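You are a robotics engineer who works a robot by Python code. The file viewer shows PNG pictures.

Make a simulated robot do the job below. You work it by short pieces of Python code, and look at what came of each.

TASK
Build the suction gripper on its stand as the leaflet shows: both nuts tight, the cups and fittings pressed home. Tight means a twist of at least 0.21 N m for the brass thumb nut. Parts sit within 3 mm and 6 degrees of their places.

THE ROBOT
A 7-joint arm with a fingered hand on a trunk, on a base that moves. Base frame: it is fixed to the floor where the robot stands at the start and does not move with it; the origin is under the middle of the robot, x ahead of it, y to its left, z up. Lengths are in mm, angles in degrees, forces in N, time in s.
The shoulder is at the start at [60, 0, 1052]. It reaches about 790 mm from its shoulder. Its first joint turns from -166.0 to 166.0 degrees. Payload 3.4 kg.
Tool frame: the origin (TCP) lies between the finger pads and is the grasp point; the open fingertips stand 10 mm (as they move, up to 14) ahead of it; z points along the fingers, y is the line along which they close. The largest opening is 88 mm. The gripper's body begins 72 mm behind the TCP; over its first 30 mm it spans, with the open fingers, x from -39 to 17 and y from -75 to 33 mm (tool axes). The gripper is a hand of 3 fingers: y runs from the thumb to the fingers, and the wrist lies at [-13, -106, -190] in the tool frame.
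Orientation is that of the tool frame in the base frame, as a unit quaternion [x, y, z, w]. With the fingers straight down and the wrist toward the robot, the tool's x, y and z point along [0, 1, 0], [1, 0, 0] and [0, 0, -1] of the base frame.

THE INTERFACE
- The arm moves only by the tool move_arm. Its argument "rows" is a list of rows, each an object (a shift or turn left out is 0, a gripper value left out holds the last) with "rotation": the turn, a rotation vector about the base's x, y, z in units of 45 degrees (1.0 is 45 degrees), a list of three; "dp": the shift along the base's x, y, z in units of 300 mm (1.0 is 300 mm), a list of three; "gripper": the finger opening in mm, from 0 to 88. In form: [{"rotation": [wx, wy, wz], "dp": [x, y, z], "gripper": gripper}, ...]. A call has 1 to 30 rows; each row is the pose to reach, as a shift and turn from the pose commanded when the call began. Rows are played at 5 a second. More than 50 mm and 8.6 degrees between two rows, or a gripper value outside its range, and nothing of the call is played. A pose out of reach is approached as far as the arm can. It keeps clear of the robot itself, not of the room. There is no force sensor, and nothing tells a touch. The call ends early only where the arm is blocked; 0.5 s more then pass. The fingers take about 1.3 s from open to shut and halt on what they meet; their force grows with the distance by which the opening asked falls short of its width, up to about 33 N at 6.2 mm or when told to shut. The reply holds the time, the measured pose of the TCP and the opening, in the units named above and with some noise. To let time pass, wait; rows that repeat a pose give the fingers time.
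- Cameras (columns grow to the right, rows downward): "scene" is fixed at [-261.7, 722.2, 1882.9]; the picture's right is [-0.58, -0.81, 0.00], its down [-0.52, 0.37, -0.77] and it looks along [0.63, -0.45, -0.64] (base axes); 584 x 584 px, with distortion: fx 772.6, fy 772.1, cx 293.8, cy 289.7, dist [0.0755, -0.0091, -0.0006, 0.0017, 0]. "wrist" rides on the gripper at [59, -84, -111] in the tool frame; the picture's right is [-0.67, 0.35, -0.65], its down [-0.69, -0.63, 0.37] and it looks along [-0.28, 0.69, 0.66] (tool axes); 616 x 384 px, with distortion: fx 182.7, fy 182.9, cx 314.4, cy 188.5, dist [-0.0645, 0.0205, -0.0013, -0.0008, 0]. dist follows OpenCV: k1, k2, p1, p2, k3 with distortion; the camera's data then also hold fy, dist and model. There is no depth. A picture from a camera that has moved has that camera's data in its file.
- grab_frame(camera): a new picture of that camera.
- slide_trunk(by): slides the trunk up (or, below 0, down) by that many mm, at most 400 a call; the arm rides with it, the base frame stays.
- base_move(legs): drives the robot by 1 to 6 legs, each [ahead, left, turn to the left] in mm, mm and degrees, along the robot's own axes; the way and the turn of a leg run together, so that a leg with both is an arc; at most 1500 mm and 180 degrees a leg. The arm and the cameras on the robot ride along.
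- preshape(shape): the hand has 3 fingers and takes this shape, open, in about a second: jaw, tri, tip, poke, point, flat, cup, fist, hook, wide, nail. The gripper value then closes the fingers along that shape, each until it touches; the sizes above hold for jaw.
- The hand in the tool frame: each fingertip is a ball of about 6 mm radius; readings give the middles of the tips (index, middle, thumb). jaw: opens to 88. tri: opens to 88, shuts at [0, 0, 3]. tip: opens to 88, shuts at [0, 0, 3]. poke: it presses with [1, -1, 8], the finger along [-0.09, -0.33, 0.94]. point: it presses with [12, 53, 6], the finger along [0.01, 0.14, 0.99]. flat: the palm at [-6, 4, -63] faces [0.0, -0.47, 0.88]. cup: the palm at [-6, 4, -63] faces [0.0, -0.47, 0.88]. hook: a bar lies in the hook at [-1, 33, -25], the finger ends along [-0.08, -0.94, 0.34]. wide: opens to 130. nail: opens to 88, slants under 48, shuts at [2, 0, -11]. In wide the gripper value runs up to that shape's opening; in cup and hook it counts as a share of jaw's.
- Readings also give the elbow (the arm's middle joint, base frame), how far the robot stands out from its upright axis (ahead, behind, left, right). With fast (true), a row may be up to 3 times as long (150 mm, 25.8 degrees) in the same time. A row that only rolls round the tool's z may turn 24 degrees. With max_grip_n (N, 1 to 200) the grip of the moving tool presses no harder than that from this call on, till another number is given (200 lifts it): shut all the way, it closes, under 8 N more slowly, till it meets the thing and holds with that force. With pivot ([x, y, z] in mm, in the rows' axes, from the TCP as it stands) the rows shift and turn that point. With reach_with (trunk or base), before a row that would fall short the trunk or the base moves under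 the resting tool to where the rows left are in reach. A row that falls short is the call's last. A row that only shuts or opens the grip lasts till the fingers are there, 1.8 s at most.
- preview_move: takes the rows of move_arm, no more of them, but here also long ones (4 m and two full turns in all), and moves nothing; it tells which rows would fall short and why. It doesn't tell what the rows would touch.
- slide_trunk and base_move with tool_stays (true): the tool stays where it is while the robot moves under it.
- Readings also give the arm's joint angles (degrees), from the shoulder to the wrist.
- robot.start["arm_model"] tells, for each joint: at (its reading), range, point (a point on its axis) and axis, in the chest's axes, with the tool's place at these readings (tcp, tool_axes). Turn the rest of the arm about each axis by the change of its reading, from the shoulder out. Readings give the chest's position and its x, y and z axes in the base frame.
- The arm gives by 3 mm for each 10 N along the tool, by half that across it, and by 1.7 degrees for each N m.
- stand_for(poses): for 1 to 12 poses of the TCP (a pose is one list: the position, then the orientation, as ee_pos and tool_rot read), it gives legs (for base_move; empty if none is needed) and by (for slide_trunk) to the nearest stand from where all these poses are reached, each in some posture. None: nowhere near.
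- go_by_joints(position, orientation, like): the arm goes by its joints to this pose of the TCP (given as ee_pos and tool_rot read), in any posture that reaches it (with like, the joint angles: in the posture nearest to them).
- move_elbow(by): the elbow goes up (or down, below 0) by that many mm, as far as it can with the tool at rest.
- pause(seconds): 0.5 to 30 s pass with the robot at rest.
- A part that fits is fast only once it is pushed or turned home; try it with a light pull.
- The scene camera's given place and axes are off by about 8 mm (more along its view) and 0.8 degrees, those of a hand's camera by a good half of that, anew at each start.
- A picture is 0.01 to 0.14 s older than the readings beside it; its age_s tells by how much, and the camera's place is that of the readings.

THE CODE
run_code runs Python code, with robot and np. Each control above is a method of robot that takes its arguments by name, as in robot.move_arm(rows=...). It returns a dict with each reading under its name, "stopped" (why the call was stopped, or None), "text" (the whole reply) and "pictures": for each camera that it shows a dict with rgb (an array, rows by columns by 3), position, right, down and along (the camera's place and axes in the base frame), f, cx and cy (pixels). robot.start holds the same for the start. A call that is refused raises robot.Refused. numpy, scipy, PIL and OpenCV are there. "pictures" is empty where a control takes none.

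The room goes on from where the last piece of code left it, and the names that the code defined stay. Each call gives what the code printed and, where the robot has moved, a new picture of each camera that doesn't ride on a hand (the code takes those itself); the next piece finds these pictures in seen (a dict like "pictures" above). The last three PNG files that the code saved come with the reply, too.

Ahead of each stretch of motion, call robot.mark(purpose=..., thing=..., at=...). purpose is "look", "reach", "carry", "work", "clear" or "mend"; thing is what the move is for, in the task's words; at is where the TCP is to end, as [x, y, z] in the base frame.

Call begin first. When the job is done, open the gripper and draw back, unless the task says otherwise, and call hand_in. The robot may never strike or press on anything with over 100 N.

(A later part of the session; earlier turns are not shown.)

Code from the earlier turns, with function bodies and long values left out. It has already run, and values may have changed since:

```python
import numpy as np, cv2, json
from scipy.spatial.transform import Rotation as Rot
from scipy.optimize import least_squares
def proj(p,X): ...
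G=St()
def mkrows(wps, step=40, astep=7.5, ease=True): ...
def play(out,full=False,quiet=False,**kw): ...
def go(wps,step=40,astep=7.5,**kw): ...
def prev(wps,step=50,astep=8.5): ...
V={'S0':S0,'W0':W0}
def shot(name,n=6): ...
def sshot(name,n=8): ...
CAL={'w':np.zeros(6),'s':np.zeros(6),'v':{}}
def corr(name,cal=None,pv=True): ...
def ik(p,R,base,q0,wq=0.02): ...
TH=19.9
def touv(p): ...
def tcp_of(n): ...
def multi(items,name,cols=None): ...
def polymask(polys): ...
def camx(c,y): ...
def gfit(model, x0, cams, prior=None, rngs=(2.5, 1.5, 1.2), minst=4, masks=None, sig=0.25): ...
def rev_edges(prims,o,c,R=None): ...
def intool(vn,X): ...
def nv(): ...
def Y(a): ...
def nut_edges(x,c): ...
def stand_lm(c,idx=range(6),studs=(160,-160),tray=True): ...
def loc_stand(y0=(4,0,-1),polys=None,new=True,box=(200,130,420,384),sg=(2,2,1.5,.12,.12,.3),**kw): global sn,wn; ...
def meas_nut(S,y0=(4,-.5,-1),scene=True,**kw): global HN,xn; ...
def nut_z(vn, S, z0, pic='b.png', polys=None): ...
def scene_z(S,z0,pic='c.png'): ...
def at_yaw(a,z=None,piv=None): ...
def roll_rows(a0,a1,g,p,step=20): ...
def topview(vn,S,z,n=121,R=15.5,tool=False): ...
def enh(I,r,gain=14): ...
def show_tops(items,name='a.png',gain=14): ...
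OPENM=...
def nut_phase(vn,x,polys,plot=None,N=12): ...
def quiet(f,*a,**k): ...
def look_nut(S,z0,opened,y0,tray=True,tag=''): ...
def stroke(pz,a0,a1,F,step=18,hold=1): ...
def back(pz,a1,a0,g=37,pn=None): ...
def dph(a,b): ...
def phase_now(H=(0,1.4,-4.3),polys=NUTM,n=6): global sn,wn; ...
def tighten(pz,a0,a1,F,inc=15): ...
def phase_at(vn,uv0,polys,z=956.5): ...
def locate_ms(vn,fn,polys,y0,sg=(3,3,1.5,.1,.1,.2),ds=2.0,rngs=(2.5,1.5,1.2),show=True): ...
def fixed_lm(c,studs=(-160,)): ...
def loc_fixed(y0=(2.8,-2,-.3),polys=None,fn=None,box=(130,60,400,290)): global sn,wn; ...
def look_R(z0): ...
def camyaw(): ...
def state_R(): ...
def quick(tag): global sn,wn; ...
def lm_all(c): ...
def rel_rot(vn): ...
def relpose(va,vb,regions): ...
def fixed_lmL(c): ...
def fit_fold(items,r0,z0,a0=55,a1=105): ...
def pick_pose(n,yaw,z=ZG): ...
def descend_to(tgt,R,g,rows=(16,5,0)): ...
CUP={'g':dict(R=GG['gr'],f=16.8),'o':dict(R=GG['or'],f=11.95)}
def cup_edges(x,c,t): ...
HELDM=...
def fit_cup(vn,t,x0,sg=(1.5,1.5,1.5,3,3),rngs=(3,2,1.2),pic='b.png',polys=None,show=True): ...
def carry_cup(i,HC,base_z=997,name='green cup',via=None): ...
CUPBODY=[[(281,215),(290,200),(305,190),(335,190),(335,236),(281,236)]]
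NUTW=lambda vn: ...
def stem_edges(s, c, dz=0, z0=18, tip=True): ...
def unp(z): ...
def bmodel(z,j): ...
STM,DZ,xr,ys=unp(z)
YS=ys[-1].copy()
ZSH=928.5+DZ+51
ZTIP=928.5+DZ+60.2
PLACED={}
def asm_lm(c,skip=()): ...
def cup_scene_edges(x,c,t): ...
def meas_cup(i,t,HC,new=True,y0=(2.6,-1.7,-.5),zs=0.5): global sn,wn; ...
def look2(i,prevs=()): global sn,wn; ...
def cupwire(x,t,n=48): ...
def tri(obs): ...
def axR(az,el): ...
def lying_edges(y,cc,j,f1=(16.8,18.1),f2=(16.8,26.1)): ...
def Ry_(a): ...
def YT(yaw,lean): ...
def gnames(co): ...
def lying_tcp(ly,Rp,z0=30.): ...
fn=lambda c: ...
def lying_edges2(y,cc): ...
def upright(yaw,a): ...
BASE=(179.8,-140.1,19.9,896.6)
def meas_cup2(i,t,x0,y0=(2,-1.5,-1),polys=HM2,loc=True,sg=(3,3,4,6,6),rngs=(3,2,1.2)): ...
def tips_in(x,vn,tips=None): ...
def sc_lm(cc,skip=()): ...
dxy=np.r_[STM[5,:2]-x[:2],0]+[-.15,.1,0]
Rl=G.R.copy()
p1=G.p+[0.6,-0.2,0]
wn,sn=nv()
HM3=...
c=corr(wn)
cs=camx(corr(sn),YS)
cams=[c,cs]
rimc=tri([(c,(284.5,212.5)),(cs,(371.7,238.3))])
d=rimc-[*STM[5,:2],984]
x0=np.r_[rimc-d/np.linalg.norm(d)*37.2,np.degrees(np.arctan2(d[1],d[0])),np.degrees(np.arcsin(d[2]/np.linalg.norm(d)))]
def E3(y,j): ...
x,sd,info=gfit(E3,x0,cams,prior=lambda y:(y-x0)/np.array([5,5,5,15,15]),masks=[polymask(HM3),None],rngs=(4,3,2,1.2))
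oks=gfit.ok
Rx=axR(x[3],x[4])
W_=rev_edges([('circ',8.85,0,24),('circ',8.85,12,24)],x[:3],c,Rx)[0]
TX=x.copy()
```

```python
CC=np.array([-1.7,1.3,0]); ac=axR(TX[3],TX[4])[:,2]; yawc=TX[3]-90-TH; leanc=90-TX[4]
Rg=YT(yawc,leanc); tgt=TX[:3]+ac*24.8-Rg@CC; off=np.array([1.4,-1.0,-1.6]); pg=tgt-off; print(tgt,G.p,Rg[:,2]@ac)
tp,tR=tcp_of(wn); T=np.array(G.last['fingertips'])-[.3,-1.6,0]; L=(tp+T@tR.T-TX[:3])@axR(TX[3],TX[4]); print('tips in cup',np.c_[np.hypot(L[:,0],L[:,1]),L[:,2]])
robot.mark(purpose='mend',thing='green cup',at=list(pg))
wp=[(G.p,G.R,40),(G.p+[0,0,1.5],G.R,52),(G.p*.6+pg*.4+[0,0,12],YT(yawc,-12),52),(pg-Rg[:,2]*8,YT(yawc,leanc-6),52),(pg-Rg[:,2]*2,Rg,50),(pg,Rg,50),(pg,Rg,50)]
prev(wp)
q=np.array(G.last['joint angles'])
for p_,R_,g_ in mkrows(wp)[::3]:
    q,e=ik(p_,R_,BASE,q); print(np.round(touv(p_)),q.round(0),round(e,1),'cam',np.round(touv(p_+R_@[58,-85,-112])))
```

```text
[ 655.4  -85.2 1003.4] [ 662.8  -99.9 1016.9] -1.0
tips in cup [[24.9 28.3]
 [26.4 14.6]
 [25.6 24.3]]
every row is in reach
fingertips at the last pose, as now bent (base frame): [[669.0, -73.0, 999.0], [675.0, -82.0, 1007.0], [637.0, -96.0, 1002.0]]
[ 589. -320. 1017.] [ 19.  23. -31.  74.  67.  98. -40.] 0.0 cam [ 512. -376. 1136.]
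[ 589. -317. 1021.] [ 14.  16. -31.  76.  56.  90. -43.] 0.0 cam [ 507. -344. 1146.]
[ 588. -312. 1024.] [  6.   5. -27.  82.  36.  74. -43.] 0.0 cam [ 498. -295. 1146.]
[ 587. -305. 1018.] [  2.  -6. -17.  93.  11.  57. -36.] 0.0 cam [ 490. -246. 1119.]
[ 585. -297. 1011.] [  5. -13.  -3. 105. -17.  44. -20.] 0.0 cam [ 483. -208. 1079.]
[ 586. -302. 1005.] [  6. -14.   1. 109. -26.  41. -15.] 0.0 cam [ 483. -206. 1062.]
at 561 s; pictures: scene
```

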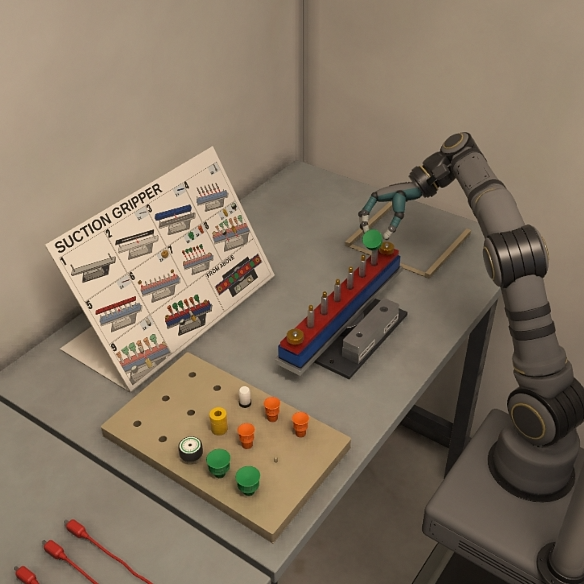

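```python
wp=[(G.p,G.R,42),(G.p+[0,0,1.5],G.R,58),(G.p+[0,0,2.5],YT(yawc,-44),58),(G.p*.6+pg*.4+[0,0,12],YT(yawc,-12),58),(pg-Rg[:,2]*8,YT(yawc,leanc-6),56),(pg-Rg[:,2]*3,YT(yawc,leanc-2),52),(pg,Rg,50),(pg,Rg,50)]
r=go(wp,astep=5.5,full=True)
wn,sn=nv(); shot(wn); sshot(sn); print(wn)
def fit_tilted(x0,polys,y0=(2,-1,-2),sg=(2,2,2,5,5),rngs=(2.5,1.5,1.2),i=5,t='g',loc=True,pic='a.png'):
    if loc: locate_ms(wn,lambda c:asm_lm(c,[i]),list(polys)+CUPBODY,y0,sg=(2,2,1.5,.15,.15,.2),ds=1.5)
    c=corr(wn); cs=camx(corr(sn),YS); cams=[c,cs]; g=CUP[t]; x0=np.array(x0,float)
    def E_(y,j):
        R=Rot.from_rotvec(np.radians([y[3],y[4],0])).as_matrix()
        pr=[('circ',g['R'],37.2,40),('side',g['f'],18.1,0,100,9),('side',g['f'],26.1,65,100,4),('near',8.85,0,85,14),('cyl',8.85,1.5,7,3)] if j==0 else [('circ',g['R'],37.2,30)]+([('near',8.85,0,80,10),('cyl',8.85,1.5,8,3)] if np.hypot(*x0[3:])<15 else [])
        return (cams[j],)+rev_edges(pr,y[:3],cams[j],R)
    x,sd,info=gfit(E_,x0,cams,prior=lambda y:(y-x0)/np.array(sg),masks=[polymask(polys),None],rngs=rngs); oks=gfit.ok
    tp,tR=tcp_of(wn); ax=Rot.from_rotvec(np.radians([x[3],x[4],0])).as_matrix()[:,2]
    with np.printoptions(precision=2): print('base-stem',x[:2]-STM[i,:2],'above shoulder %.2f'%(x[2]-ZSH),'tilt',x[3:],'sd',sd,info,'\n in tool',intool(wn,x[:3]),'at tips',intool(wn,x[:3]+ax*22.3),'axis',np.degrees(tR.T@ax)[:2])
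    u,v=proj(cs,x[None,:3])[0].astype(int)
    if pic: multi([(c,(255,175,345,265),8,np.vstack([proj(c,E_(x,0)[1][oks[0]]),proj(c,stem_edges(STM[i],c,DZ)[0])]),.7),(cs,(u-25,v-30,u+25,v+20),14,proj(cs,E_(x,1)[1][oks[1]]),.7)],pic,2)
    return x,(intool(wn,x[:3]),tR.T@ax)
w_=np.cross([0,0,1.],ac); w_=w_/np.linalg.norm(w_)*leanc
x,HC=fit_tilted(np.r_[TX[:3],w_[:2]],OPENM)
```

```text
t 565.9 pos [ 653.1  -84.4 1004.9] err [-0.9 -0.2 -0.1] rerr [0.69, -0.26, 0.02] w 49.5 stop None
  J [-7.1, -13.5, -10.8, 108.3, -30.7, 41.3, -11.6] elb [212.1, -143.6, 1158.2] base [179.8, -140.1, 19.9] chest [177.7, -142.7, 898.0] tips [[5.1, 30.7, 3.1], [-8.7, 30.7, 2.2], [0.1, -30.8, 2.8]]
W218
loc W218 [ 1.82  0.2  -0.3  -0.05  0.07  0.03] [0.11 0.12 0.09] [(213, 0.1)] tcp-cmd [ 0.17 -1.17 -1.25] [ 0.52 -0.15 -0.05]
base-stem [0.57 0.18] above shoulder 6.59 tilt [-30.57 -18.27] sd [0.42 0.18 0.24 0.3  0.28] [(42, 0.18), (20, 0.24)] 
 in tool [-2.23  2.48 24.63] at tips [-2.23  2.45  2.33] axis [-0.02 -0.09]
at 566 s; pictures: scene, a.png
```

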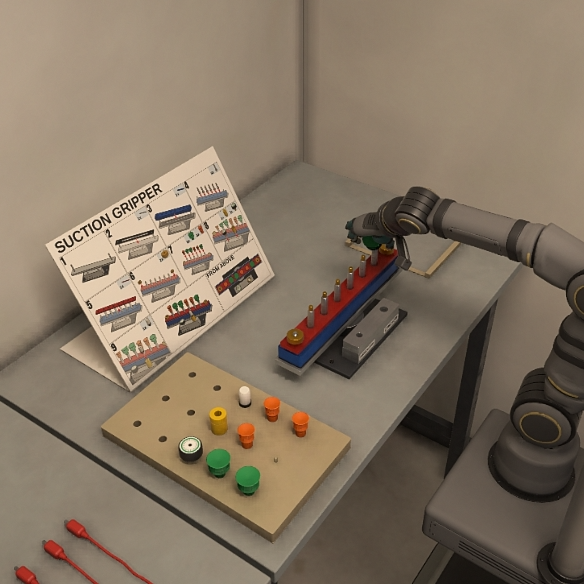

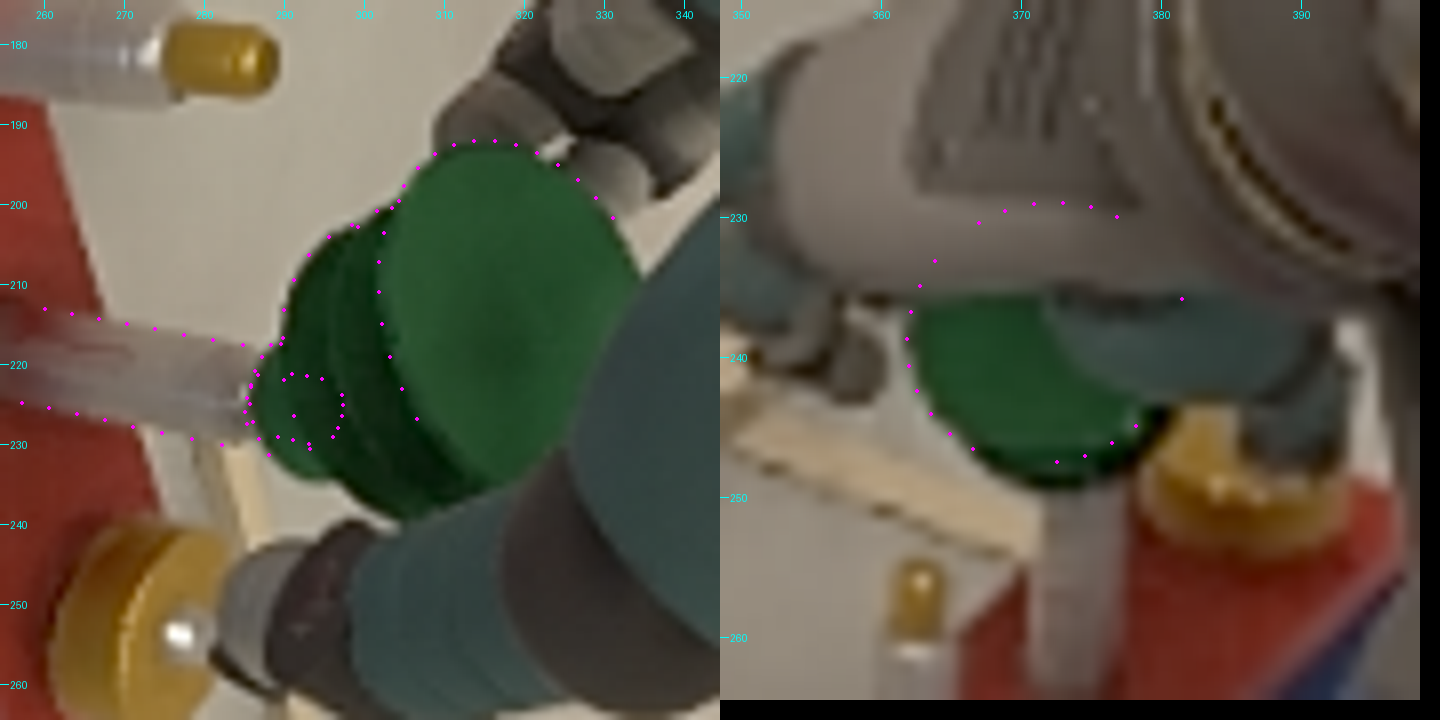

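```python
p1=G.p+G.R@[-.4,1.1,0]
r=play([(p1,G.R,40),(p1,G.R,33),(p1,G.R,27),(p1,G.R,27)],full=True,max_grip_n=10)
wn,sn=nv(); shot(wn); sshot(sn); print(wn)
x,HC=fit_tilted(x,HELDM,y0=(1.8,.2,-.3)); print(tips_in(x,wn))
```

```text
t 567.9 pos [ 654.8  -85.3 1004.7] err [-0.3 -1.4 -0.6] rerr [0.16, 0.05, 0.06] w 24.4 stop None
  J [-7.1, -13.1, -10.8, 107.9, -30.8, 41.5, -11.8] elb [213.1, -138.7, 1161.0] base [179.8, -140.1, 19.9] chest [177.7, -142.6, 898.0] tips [[5.0, 13.1, 2.2], [-9.3, 16.7, 2.7], [1.7, -11.6, 1.1]]
W219
loc W219 [ 0.39 -0.06 -0.52 -0.07  0.11 -0.01] [0.11 0.12 0.08] [(210, 0.1)] tcp-cmd [ 0.55 -1.94 -2.  ] [0.17 0.09 0.01]
base-stem [-1.23 -0.85] above shoulder 7.28 tilt [-32.83 -15.56] sd [0.6  0.24 0.31 0.35 0.54] [(22, 0.29), (17, 0.22)] 
 in tool [-1.9  -0.51 22.95] at tips [-1.74  0.61  0.68] axis [0.41 2.88]
[[  15.5   21.5   53.8]
 [  19.4   21.1    5.4]
 [  11.    21.4 -167.3]]
at 574 s; pictures: scene, a.png
```

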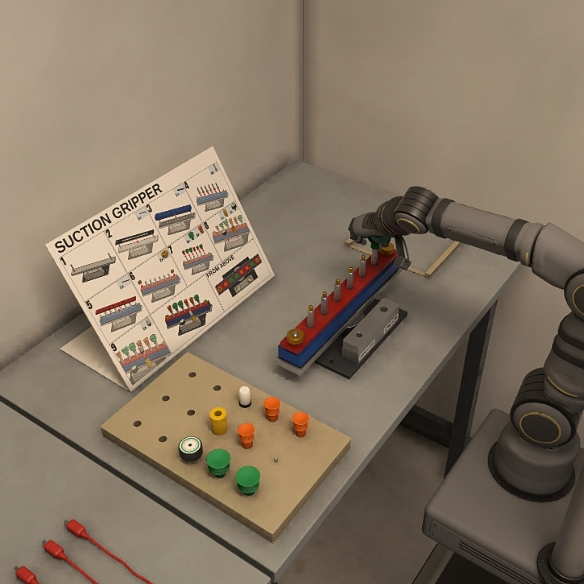

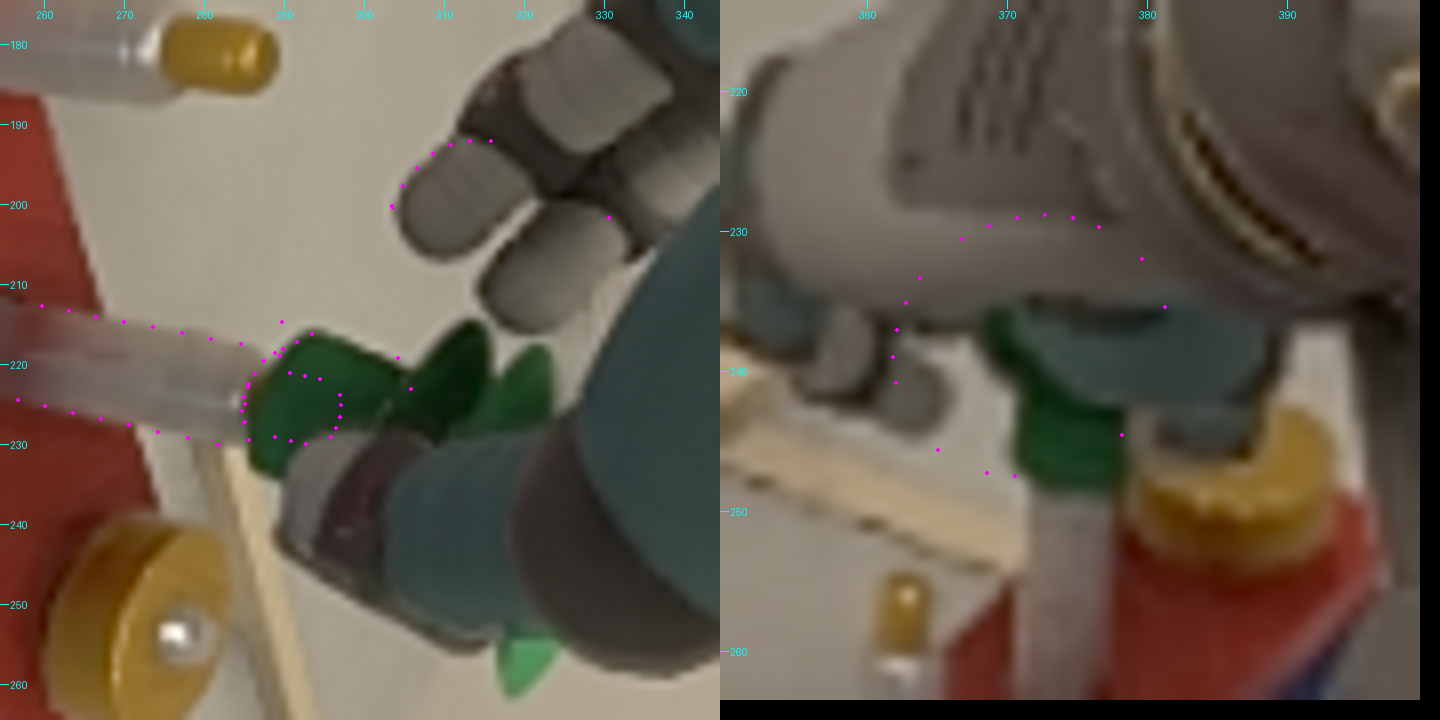

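```python
ims=[]
for k in range(3):
    r=robot.grab_frame(camera='wrist'); ims.append((r['pictures']['wrist'],(255,175,345,275),5.5,None,.6)); print({k_:v_ for k_,v_ in r.items() if k_ not in('pictures',)})
wn,sn=nv(); shot(wn); sshot(sn); print(wn)
ims+=[(V[wn],(255,175,345,275),5.5,None,.6),(V[sn],(350,212,400,266),10,None,.6)]
multi(ims,'a.png',3)
```

```text
{'stopped': None, 'text': 'taken', 'taken': ''}
{'stopped': None, 'text': 'taken', 'taken': ''}
{'stopped': None, 'text': 'taken', 'taken': ''}
W220
at 574 s; pictures: a.png
```

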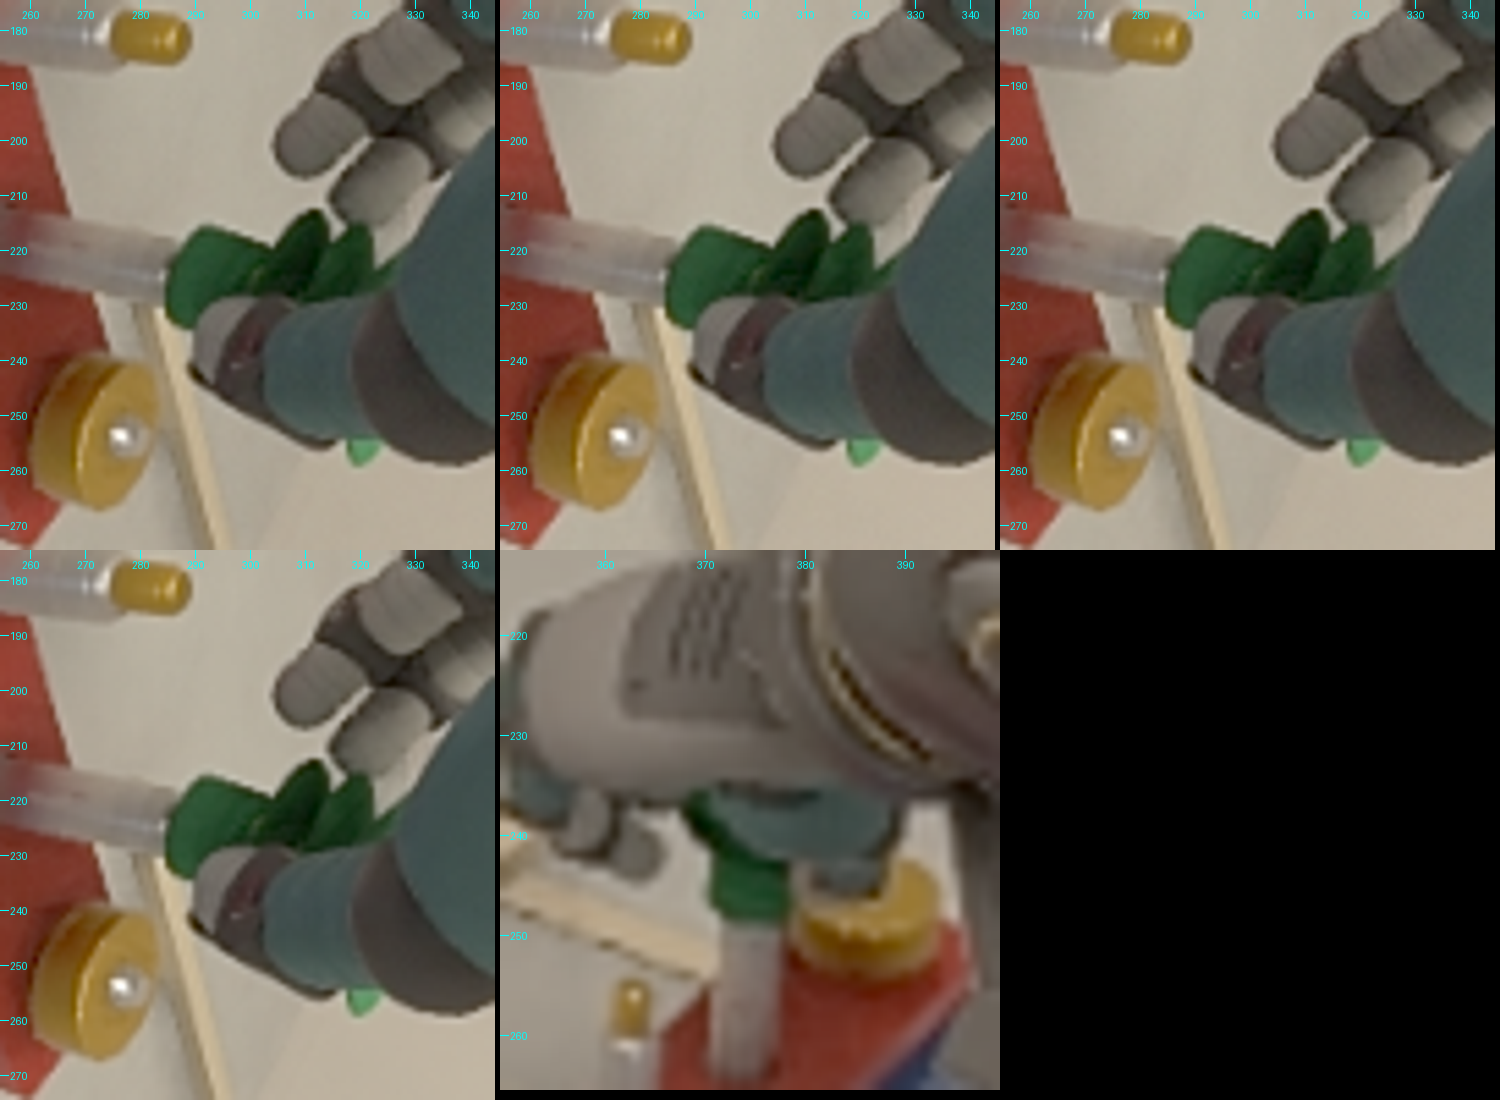

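```python
HM4=[[(289,240),(292,228),(305,227),(323,227),(329,214),(314,215),(303,206),(303,192),(313,178),(335,160),(380,140),(616,130),(616,384),(490,384),(462,345),(443,295),(415,265),(397,238),(345,262),(326,256),(322,252),(312,256),(288,244)]]
locate_ms(wn,lambda c:asm_lm(c,[5]),HM4+[[(283,205),(330,205),(330,262),(283,262)]],(0.4,0,-.5),sg=(2,2,1.5,.15,.15,.2),ds=1.0)
c=corr(wn); cs=camx(corr(sn),YS); cams=[c,cs]
SM=[[(340,200),(400,200),(400,250),(378,250),(378,242),(372,239),(370,234),(340,236)]]
def E4(y,j):
    R=Rot.from_rotvec(np.radians([y[3],y[4],0])).as_matrix()
    pr=[('circ',19.02,37.2,90),('near',16.8,26.1,105,50),('near',16.8,18.1,105,50),('near',8.85,0,100,20),('cyl',8.85,1.5,10,5)] if j==0 else [('near',8.85,0,85,10),('cyl',8.85,1.5,8,3),('side',16.8,18.1,40,100,5)]
    return (cams[j],)+rev_edges(pr,y[:3],cams[j],R)
res=[]
for t0 in[(0,0),(10,0),(10,-10),(0,-10),(10,10),(15,-5)]:
    x0=np.r_[STM[5,:2],983.5,t0]
    x,sd,info=gfit(E4,x0,cams,prior=lambda y:(y-x0)/np.array([2,2,3,15,15]),masks=[polymask(HM4),polymask(SM)],rngs=(3.5,2.5,1.5,1.2)); print(t0,x-[*STM[5,:2],ZSH,0,0],sd,info); res.append((info[0][0]/(1+5*info[0][1]),x,gfit.ok))
_,x,oks=max(res,key=lambda a:a[0])
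multi([(c,(270,195,345,270),10,np.vstack([proj(c,E4(x,0)[1][oks[0]])]),.55),(cs,(355,222,395,262),18,proj(cs,E4(x,1)[1]),.55)],'a.png',2)
```

```text
loc W220 [ 0.38 -0.12 -0.53 -0.05  0.09  0.01] [0.1  0.12 0.08] [(211, 0.11)] tcp-cmd [ 0.57 -1.91 -2.02] [0.18 0.08 0.04]
(0, 0) [-1.   0.6  3.7  0.7  3. ] [0.5 0.2 0.3 0.3 0.5] [(45, 0.28), (12, 0.11)]
(10, 0) [ 1.3 -0.   2.1  6.8 -1.7] [0.3 0.1 0.1 0.2 0.2] [(74, 0.1), (16, 0.2)]
(10, -10) [ 1.4 -0.1  2.1  6.8 -1.7] [0.3 0.1 0.1 0.2 0.2] [(74, 0.1), (16, 0.19)]
(0, -10) [ 1.3 -0.   2.1  6.8 -1.7] [0.3 0.1 0.1 0.2 0.2] [(74, 0.09), (16, 0.2)]
(10, 10) [-3.6  3.   3.5 22.5 22. ] [0.4 0.2 0.1 0.2 0.5] [(64, 0.14), (14, 0.25)]
(15, -5) [-4.5  3.4  6.  22.2  5. ] [0.5 0.3 0.2 0.2 0.4] [(67, 0.26), (12, 0.64)]
at 574 s; pictures: a.png
```

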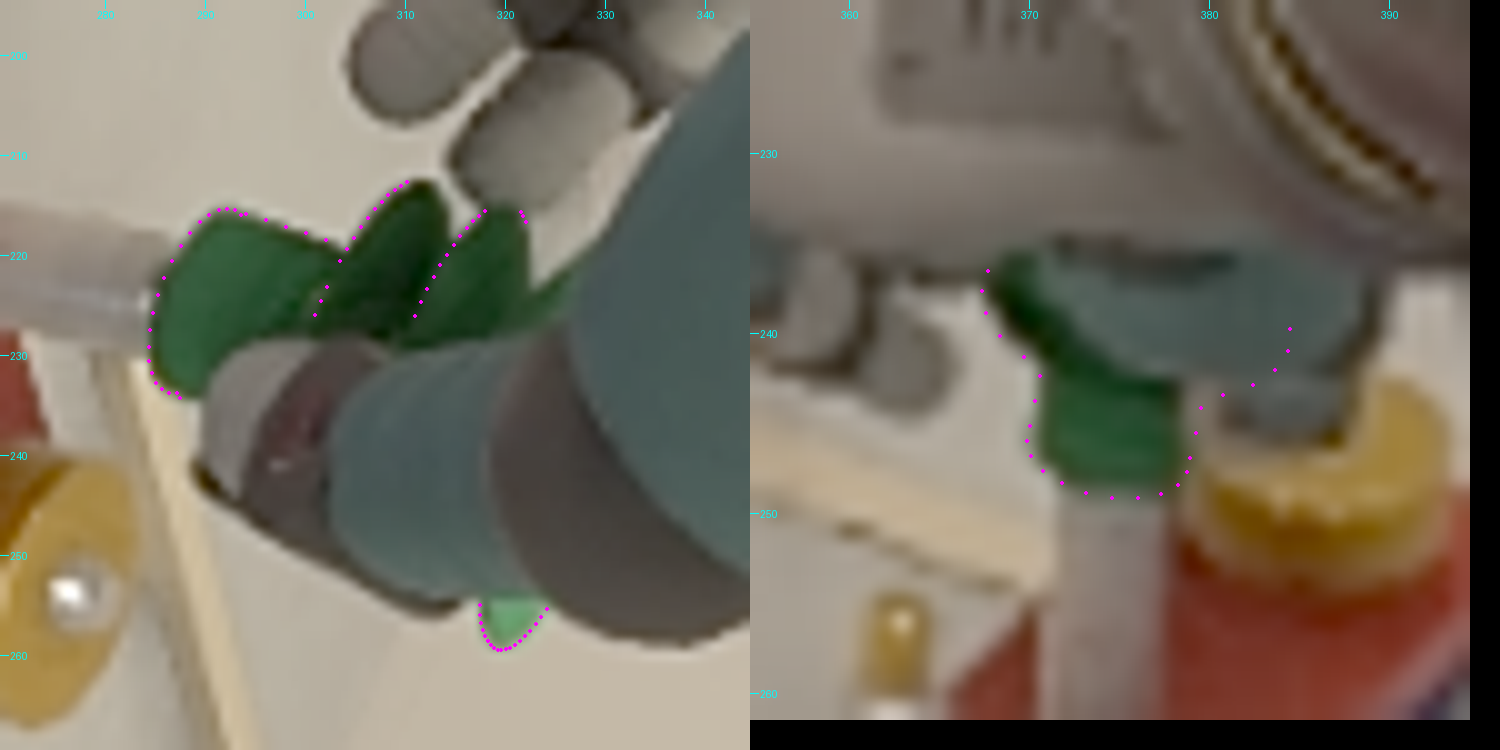

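```python
XC=x.copy(); Rl=G.R.copy(); zt=Rl[:,2]; p1=G.p.copy()
PC=np.array([-1.6,3.2,0.])  # middle of the three shut tips, camera-derived tool axes
R2=Y(20); top=np.array([*STM[5,:2],0])+[-.3,-1.5,0]; OFFS=np.array([1.2,-1.3,-1.8])
ph=np.array([top[0],top[1],1034.])-R2@PC-OFFS
robot.mark(purpose='work',thing='green cup',at=list(ph-[0,0,14]))
wp=[(p1-zt*4+Rl[:,0]*3,Rl,34),(p1-zt*18+Rl[:,0]*5,Rl,36),(p1-zt*42+Rl[:,0]*2,YT(12,30),30),(np.r_[(p1[:2]-zt[:2]*42)*.6+ph[:2]*.4,1050],YT(16,12),0),(ph+[0,0,10],R2,0),(ph,R2,0),(ph,R2,0)]
r=go(wp,step=20,astep=6,full=True,max_grip_n=10)
wn,sn=nv(); shot(wn); sshot(sn); print(wn)
cs=camx(corr(sn),YS); u,v=proj(cs,np.array([[*STM[5,:2],1000]]))[0].astype(int)
multi([(V[wn],(245,175,345,275),7,None,.7),(cs,(u-28,v-32,u+28,v+24),12.5,None,.7)],'a.png',2)
```

```text
t 577.3 pos [ 659.   -99.  1034.8] err [-0.   0.2 -1. ] rerr [0.16, -0.2, 0.05] w 0.1 stop None
  J [-4.3, 4.6, -35.8, 79.7, 32.1, 73.4, -53.7] elb [284.8, -119.4, 1156.4] base [179.8, -140.1, 19.9] chest [177.8, -142.8, 898.0] tips [[5.1, 1.6, 2.8], [-9.2, 0.7, 2.8], [-0.6, -2.2, 2.6]]
W221
at 577 s; pictures: scene, a.png
```

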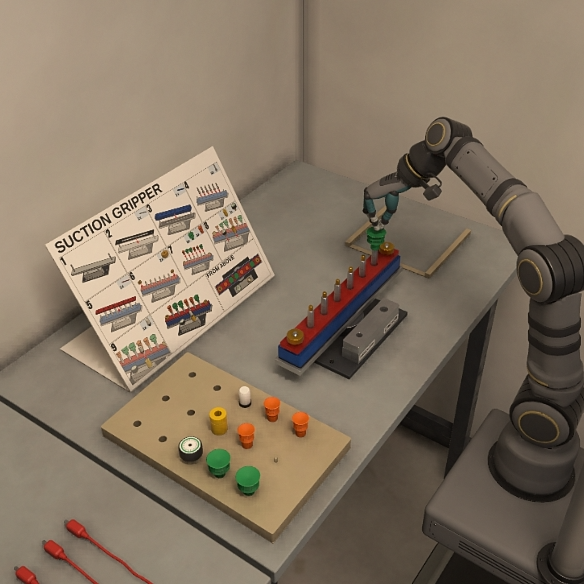

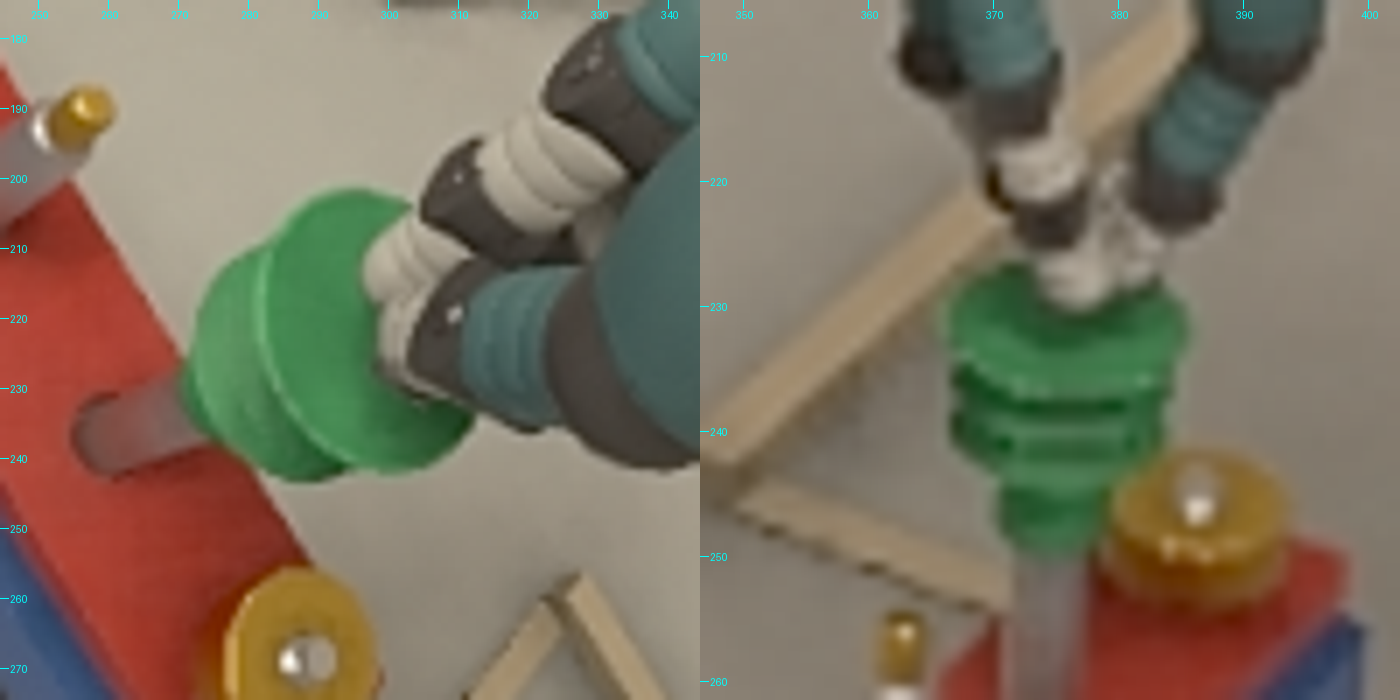

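```python
SHUTM=[[(295,212),(299,204),(305,197),(320,182),(345,160),(380,140),(616,130),(616,384),(490,384),(462,345),(443,295),(415,265),(397,238),(340,245),(315,238),(298,228)]]
def fit_on(i,t,x0,polys=SHUTM,y0=(2,-1,-1),loc=True,sg=(1,1,3,6,6),rngs=(2.5,1.5,1.2),pic='a.png',body=None,box=(245,175,335,265)):
    if loc: locate_ms(wn,lambda c:asm_lm(c,[i]),list(polys)+(body or [[(266,196),(330,196),(330,246),(266,246)]]),y0,sg=(2,2,1.5,.15,.15,.2),ds=1.5)
    c=corr(wn); cs=camx(corr(sn),YS); cams=[c,cs]; g=CUP[t]; x0=np.array(x0,float)
    def E_(y,j):
        R=Rot.from_rotvec(np.radians([y[3],y[4],0])).as_matrix()
        pr=[('circ',g['R'],37.2,48),('side',g['f'],18.1,0,95,10),('near',8.85,0,60,10)] if j==0 else [('near',g['R'],37.2,120,24),('near',8.85,0,80,10),('cyl',8.85,1.5,8,3),('side',g['f'],18.1,50,90,4)]
        return (cams[j],)+rev_edges(pr,y[:3],cams[j],R)
    x,sd,info=gfit(E_,x0,cams,prior=lambda y:(y-x0)/np.array(sg),masks=[polymask(polys),None],rngs=rngs); oks=gfit.ok
    ax=Rot.from_rotvec(np.radians([x[3],x[4],0])).as_matrix()[:,2]
    with np.printoptions(precision=2): print('base-stem',x[:2]-STM[i,:2],'above shoulder %.2f'%(x[2]-ZSH),'tilt',x[3:],'sd',sd,info,'\n top in tool',intool(wn,x[:3]+ax*37.2))
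    u,v=proj(cs,x[None,:3])[0].astype(int)
    if pic: multi([(c,box,8,np.vstack([proj(c,E_(x,0)[1][oks[0]])]),.7),(cs,(u-25,v-32,u+25,v+18),14,proj(cs,E_(x,1)[1][oks[1]]),.7)],pic,2)
    return x
x=fit_on(5,'g',[*STM[5,:2],981,4,0])
```

```text
loc W221 [ 2.18 -1.77 -0.17 -0.03  0.07 -0.  ] [0.16 0.13 0.11] [(328, 0.1)] tcp-cmd [ 0.62 -1.24 -1.77] [ 0.2  -0.1   0.03]
base-stem [ 0.32 -0.22] above shoulder 0.64 tilt [0.02 0.53] sd [0.13 0.12 0.17 0.23 0.21] [(58, 0.2), (47, 0.17)] 
 top in tool [-1.69  5.1  17.73]
at 577 s; pictures: a.png
```

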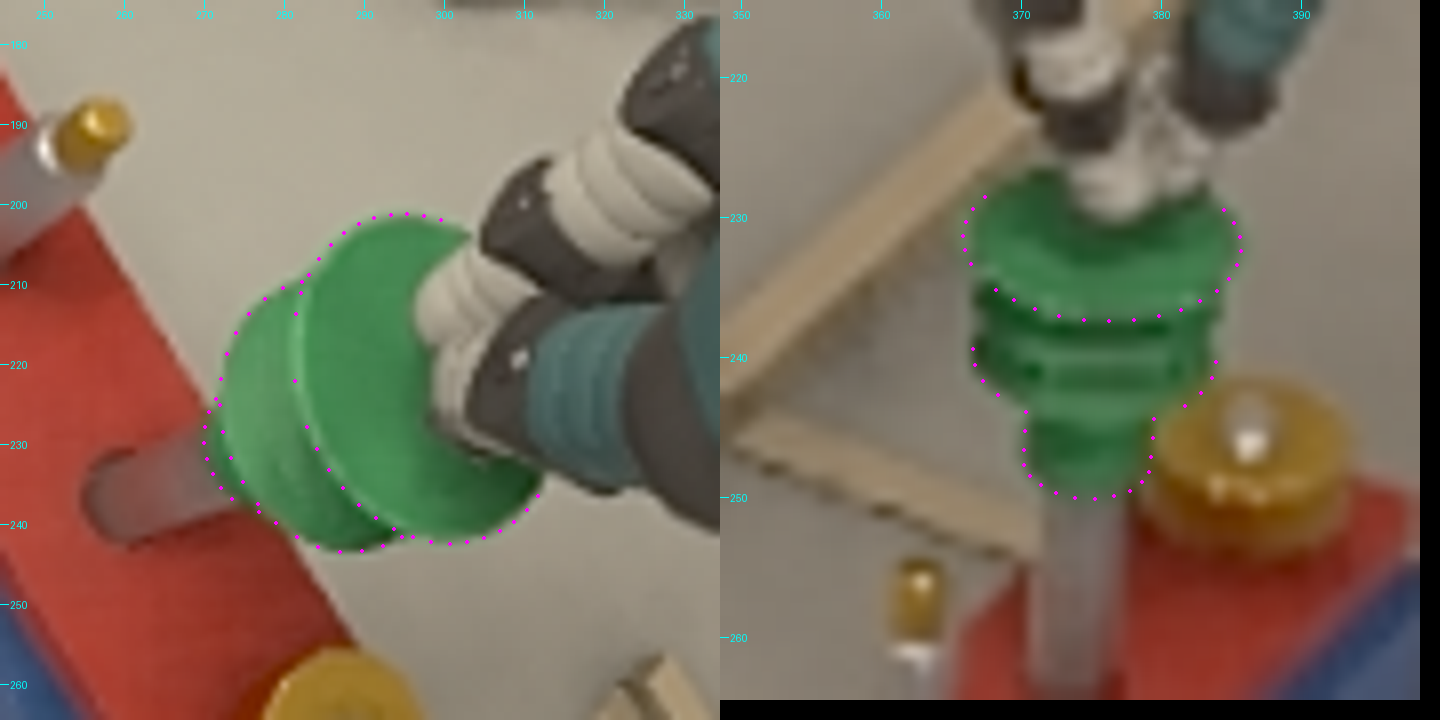

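```python
PLACED[5]='g'
p1=G.p+G.R@[0.2,3.4,0]; Rl=G.R.copy()
r=play([(p1-[0,0,3],Rl,0),(p1-[0,0,7],Rl,0),(p1-[0,0,10],Rl,0),(p1-[0,0,12],Rl,0),(p1-[0,0,12],Rl,0)],full=True)
wn,sn=nv(); shot(wn); sshot(sn); print(wn)
x=fit_on(5,'g',x,body=[[(270,190),(335,190),(335,246),(270,246)]],box=(255,175,345,265))
```

```text
t 579.0 pos [ 660.7  -96.9 1025.8] err [-0.8 -0.   2. ] rerr [0.17, -0.46, 0.05] w 0.1 stop None
  J [-4.5, 4.4, -35.4, 81.7, 32.2, 71.3, -54.3] elb [286.0, -121.6, 1154.2] base [179.8, -140.1, 19.9] chest [177.5, -142.8, 898.1] tips [[5.6, 2.2, 2.4], [-9.2, 0.7, 2.8], [-1.5, -2.5, 2.1]]
W222
loc W222 [ 2.54 -1.41 -0.94  0.04  0.16  0.02] [0.14 0.12 0.1 ] [(325, 0.1)] tcp-cmd [ 0.23 -1.35  0.95] [ 0.25 -0.32  0.  ]
base-stem [0.07 0.13] above shoulder -0.54 tilt [0.93 0.82] sd [0.15 0.14 0.2  0.28 0.23] [(56, 0.23), (45, 0.29)] 
 top in tool [-2.17  1.87  9.64]
at 579 s; pictures: scene, a.png
```

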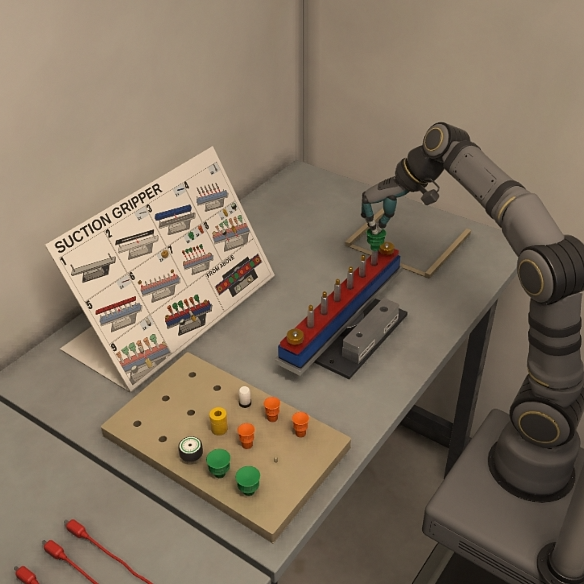

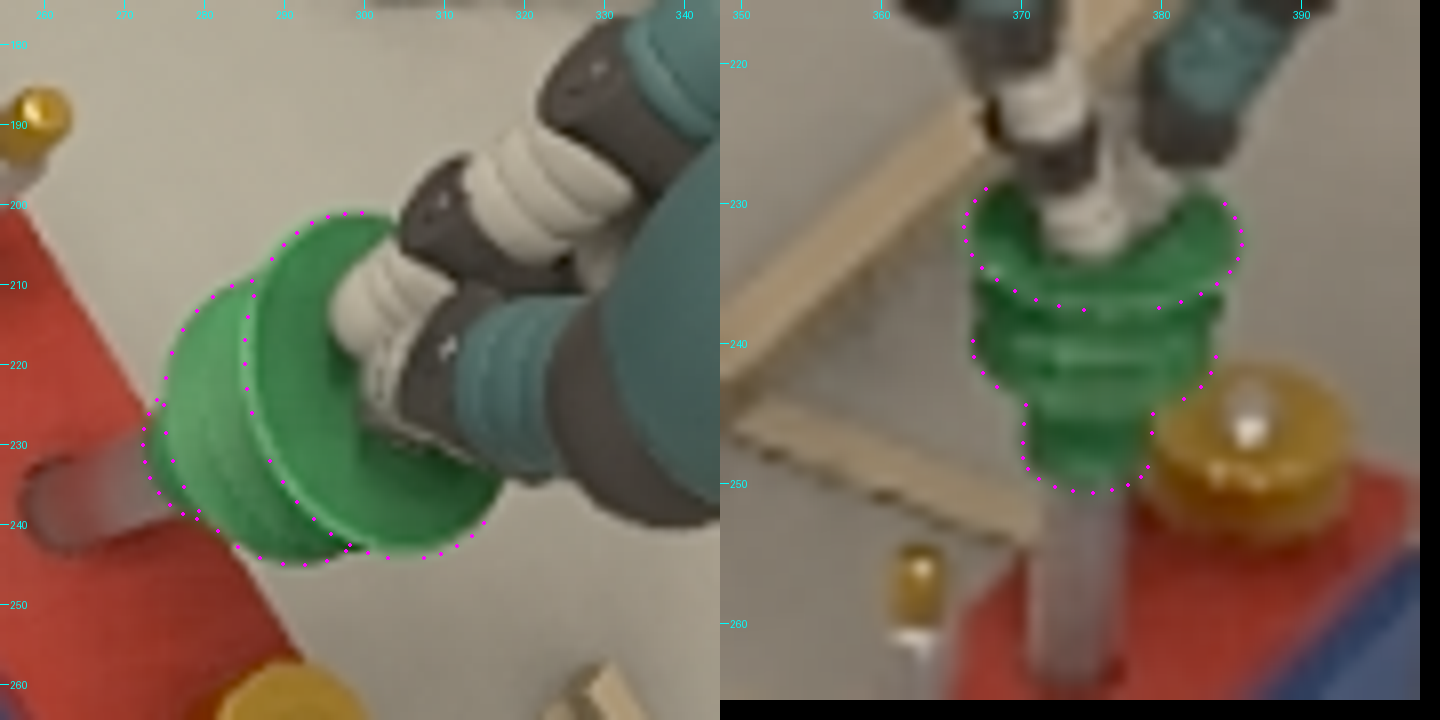

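```python
from scipy import ndimage as ndi
def shift_s(a,b,P,box=(-11,-9,11,4)):
    cs=camx(corr(a),YS); u,v=proj(cs,np.array([P]))[0]; dv=(proj(cs,np.array([P])+[0,0,1.])[0]-[u,v])
    def feat(n):
        im=V[n]['rgb']; return [ndi.gaussian_filter(z,0.7) for z in((im[...,1]-im[...,0])/(im.sum(2)+20)*300,)]
    A,B=feat(a),feat(b); yy,xx=np.mgrid[box[1]:box[3]+1,box[0]:box[2]+1]; yy=yy+round(v); xx=xx+round(u)
    def f(d): return np.concatenate([(ndi.map_coordinates(B_,[yy+d[1],xx+d[0]],order=3)*d[2]+d[3]-A_[yy,xx]).ravel() for A_,B_ in zip(A,B)])
    o=least_squares(f,[0,0,1,0],loss='soft_l1',f_scale=3); return np.round([o.x[0],o.x[1],o.x[1]/dv[1]],2)
Pb=[*STM[5,:2],ZSH]
print('S221->S222 (du,dv,dz)',shift_s('S221','S222',Pb))
p2=G.p.copy()
r=play([(p2-[0,0,2],Rl,0),(p2-[0,0,4],Rl,0),(p2-[0,0,4],Rl,0),(p2-[0,0,4],Rl,0)],full=True)
wn,sn=nv(); shot(wn); sshot(sn); print(wn,shift_s('S221',sn,Pb))
r=play([(p2+[0,0,2],Rl,0),(p2+[0,0,9],Rl,0),(p2+[0,0,9],Rl,0)],full=True)
wn,sn=nv(); shot(wn); sshot(sn); print(wn,shift_s('S221',sn,Pb))
x=fit_on(5,'g',x)
```

```text
S221->S222 (du,dv,dz) [ 0.   0.3 -0.8]
t 580.2 pos [ 660.3  -97.2 1025.4] err [-1.2 -0.3  5.6] rerr [0.33, -0.66, 0.05] w 0.1 stop None
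  J [-4.5, 4.3, -35.4, 82.0, 32.2, 71.1, -54.5] elb [286.0, -121.6, 1154.2] base [179.8, -140.1, 19.9] chest [175.7, -144.4, 898.0] tips [[6.0, 0.8, 3.0], [-9.2, 0.7, 2.8], [-1.5, -2.5, 2.1]]
W223 [ 0.1  0.3 -0.6]
t 581.4 pos [ 660.1  -97.6 1031.9] err [-1.4 -0.7 -0.9] rerr [0.1, -0.05, 0.05] w 0.1 stop None
  J [-4.3, 4.8, -35.4, 80.0, 32.1, 72.7, -53.6] elb [286.7, -120.4, 1155.2] base [179.8, -140.1, 19.9] chest [176.5, -142.7, 897.1] tips [[4.6, 0.1, 3.4], [-9.2, 0.7, 2.8], [-2.4, -3.2, 1.8]]
W224 [ 0.   0.3 -0.7]
loc W224 [ 1.23 -1.5  -1.2  -0.02  0.15  0.05] [0.15 0.12 0.1 ] [(326, 0.1)] tcp-cmd [-0.12 -1.2  -1.97] [ 0.18 -0.09 -0.  ]
base-stem [ 0.43 -0.11] above shoulder -0.48 tilt [0.28 0.56] sd [0.13 0.11 0.17 0.21 0.21] [(57, 0.17), (46, 0.18)] 
 top in tool [-2.52  2.31 15.63]
at 585 s; pictures: scene, a.png
```

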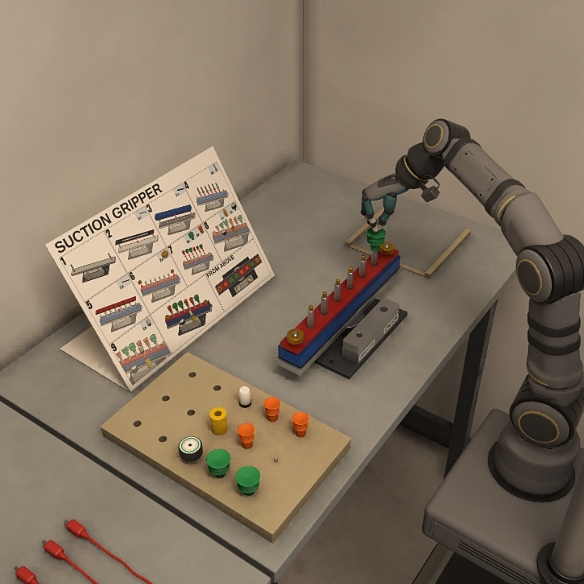

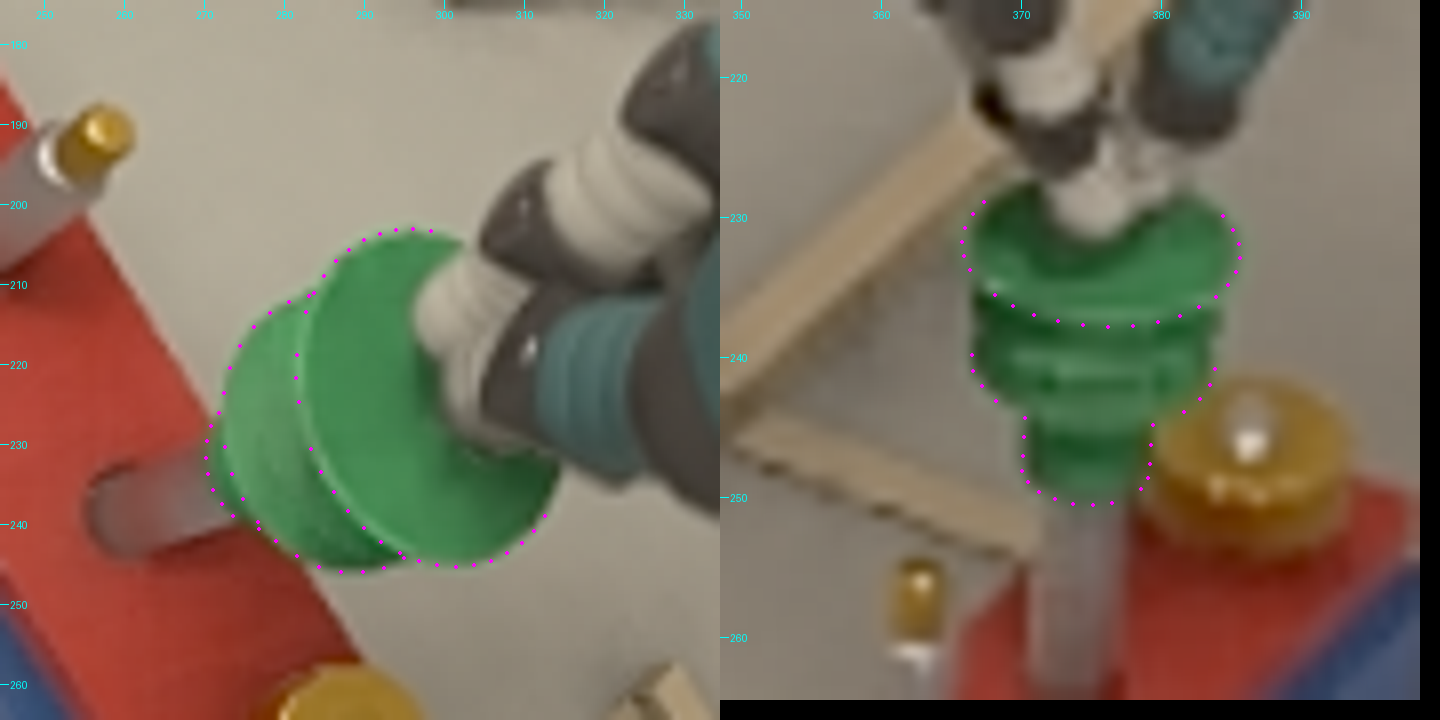

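```python
SREF=sn
p1=G.p+G.R@[-.3,.5,0]; zg=1004.6; pg=np.r_[p1[:2],zg]
robot.mark(purpose='work',thing='green cup',at=list(pg+[0,0,5]))
r=play([(p1+[0,0,1],Rl,30),(p1,Rl,48),(p1-[0,0,2],Rl,48),(pg+[0,0,12],Rl,48),(pg+[0,0,3],Rl,48),(pg,Rl,48),(pg,Rl,48)],full=True)
r=play([(pg,Rl,28),(pg,Rl,28)],full=True,max_grip_n=3)
wn,sn=nv(); shot(wn,2); sshot(sn); print(wn,shift_s(SREF,sn,Pb,box=(-6,-5,6,4))); wa=wn
r=play([(pg+[0,0,2.5],Rl,28),(pg+[0,0,5],Rl,28),(pg+[0,0,5],Rl,28)],full=True)
wn,sn=nv(); shot(wn,2); sshot(sn); print(wn,shift_s(SREF,sn,Pb,box=(-6,-5,6,4)))
multi([(V[wa],(255,175,345,265),5.6,None,.7),(V[wn],(255,175,345,265),5.6,None,.7),(V['S'+wa[1:]],(348,212,404,268),9,None,.7),(V[sn],(348,212,404,268),9,None,.7)],'a.png',2)
```

```text
t 587.2 pos [ 660.5  -97.8 1004.8] err [-1.6 -1.   0.2] rerr [0.1, -0.05, 0.05] w 47.2 stop None
  J [-4.5, 3.6, -34.8, 86.4, 32.2, 67.8, -56.0] elb [280.9, -120.3, 1157.5] base [179.8, -140.1, 19.9] chest [176.6, -142.7, 897.1] tips [[5.2, 30.5, 4.0], [-9.1, 29.9, 2.7], [-0.1, -31.0, 1.6]]
t 588.5 pos [ 660.7  -97.5 1004.7] err [-1.4 -0.7  0.1] rerr [0.1, -0.05, 0.05] w 30.8 stop None
  J [-4.5, 3.6, -34.8, 86.4, 32.2, 67.8, -56.0] elb [280.9, -120.3, 1157.5] base [179.8, -140.1, 19.9] chest [176.7, -142.5, 897.1] tips [[5.2, 19.7, 3.4], [-8.9, 19.4, 3.0], [-0.1, -21.8, 2.0]]
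W225 [ 0.2  0.  -0. ]
t 589.2 pos [ 661.4  -96.6 1007.1] err [-0.7  0.2 -2.5] rerr [0.1, -0.05, 0.05] w 30.1 stop None
  J [-4.4, 3.9, -34.8, 85.4, 32.2, 68.5, -55.6] elb [283.0, -123.8, 1155.4] base [179.8, -140.1, 19.9] chest [176.7, -142.5, 897.1] tips [[5.2, 19.7, 3.4], [-8.9, 19.4, 3.0], [-0.1, -21.8, 2.0]]
W226 [ 0.2 -0.1  0.1]
at 589 s; pictures: scene, a.png
```

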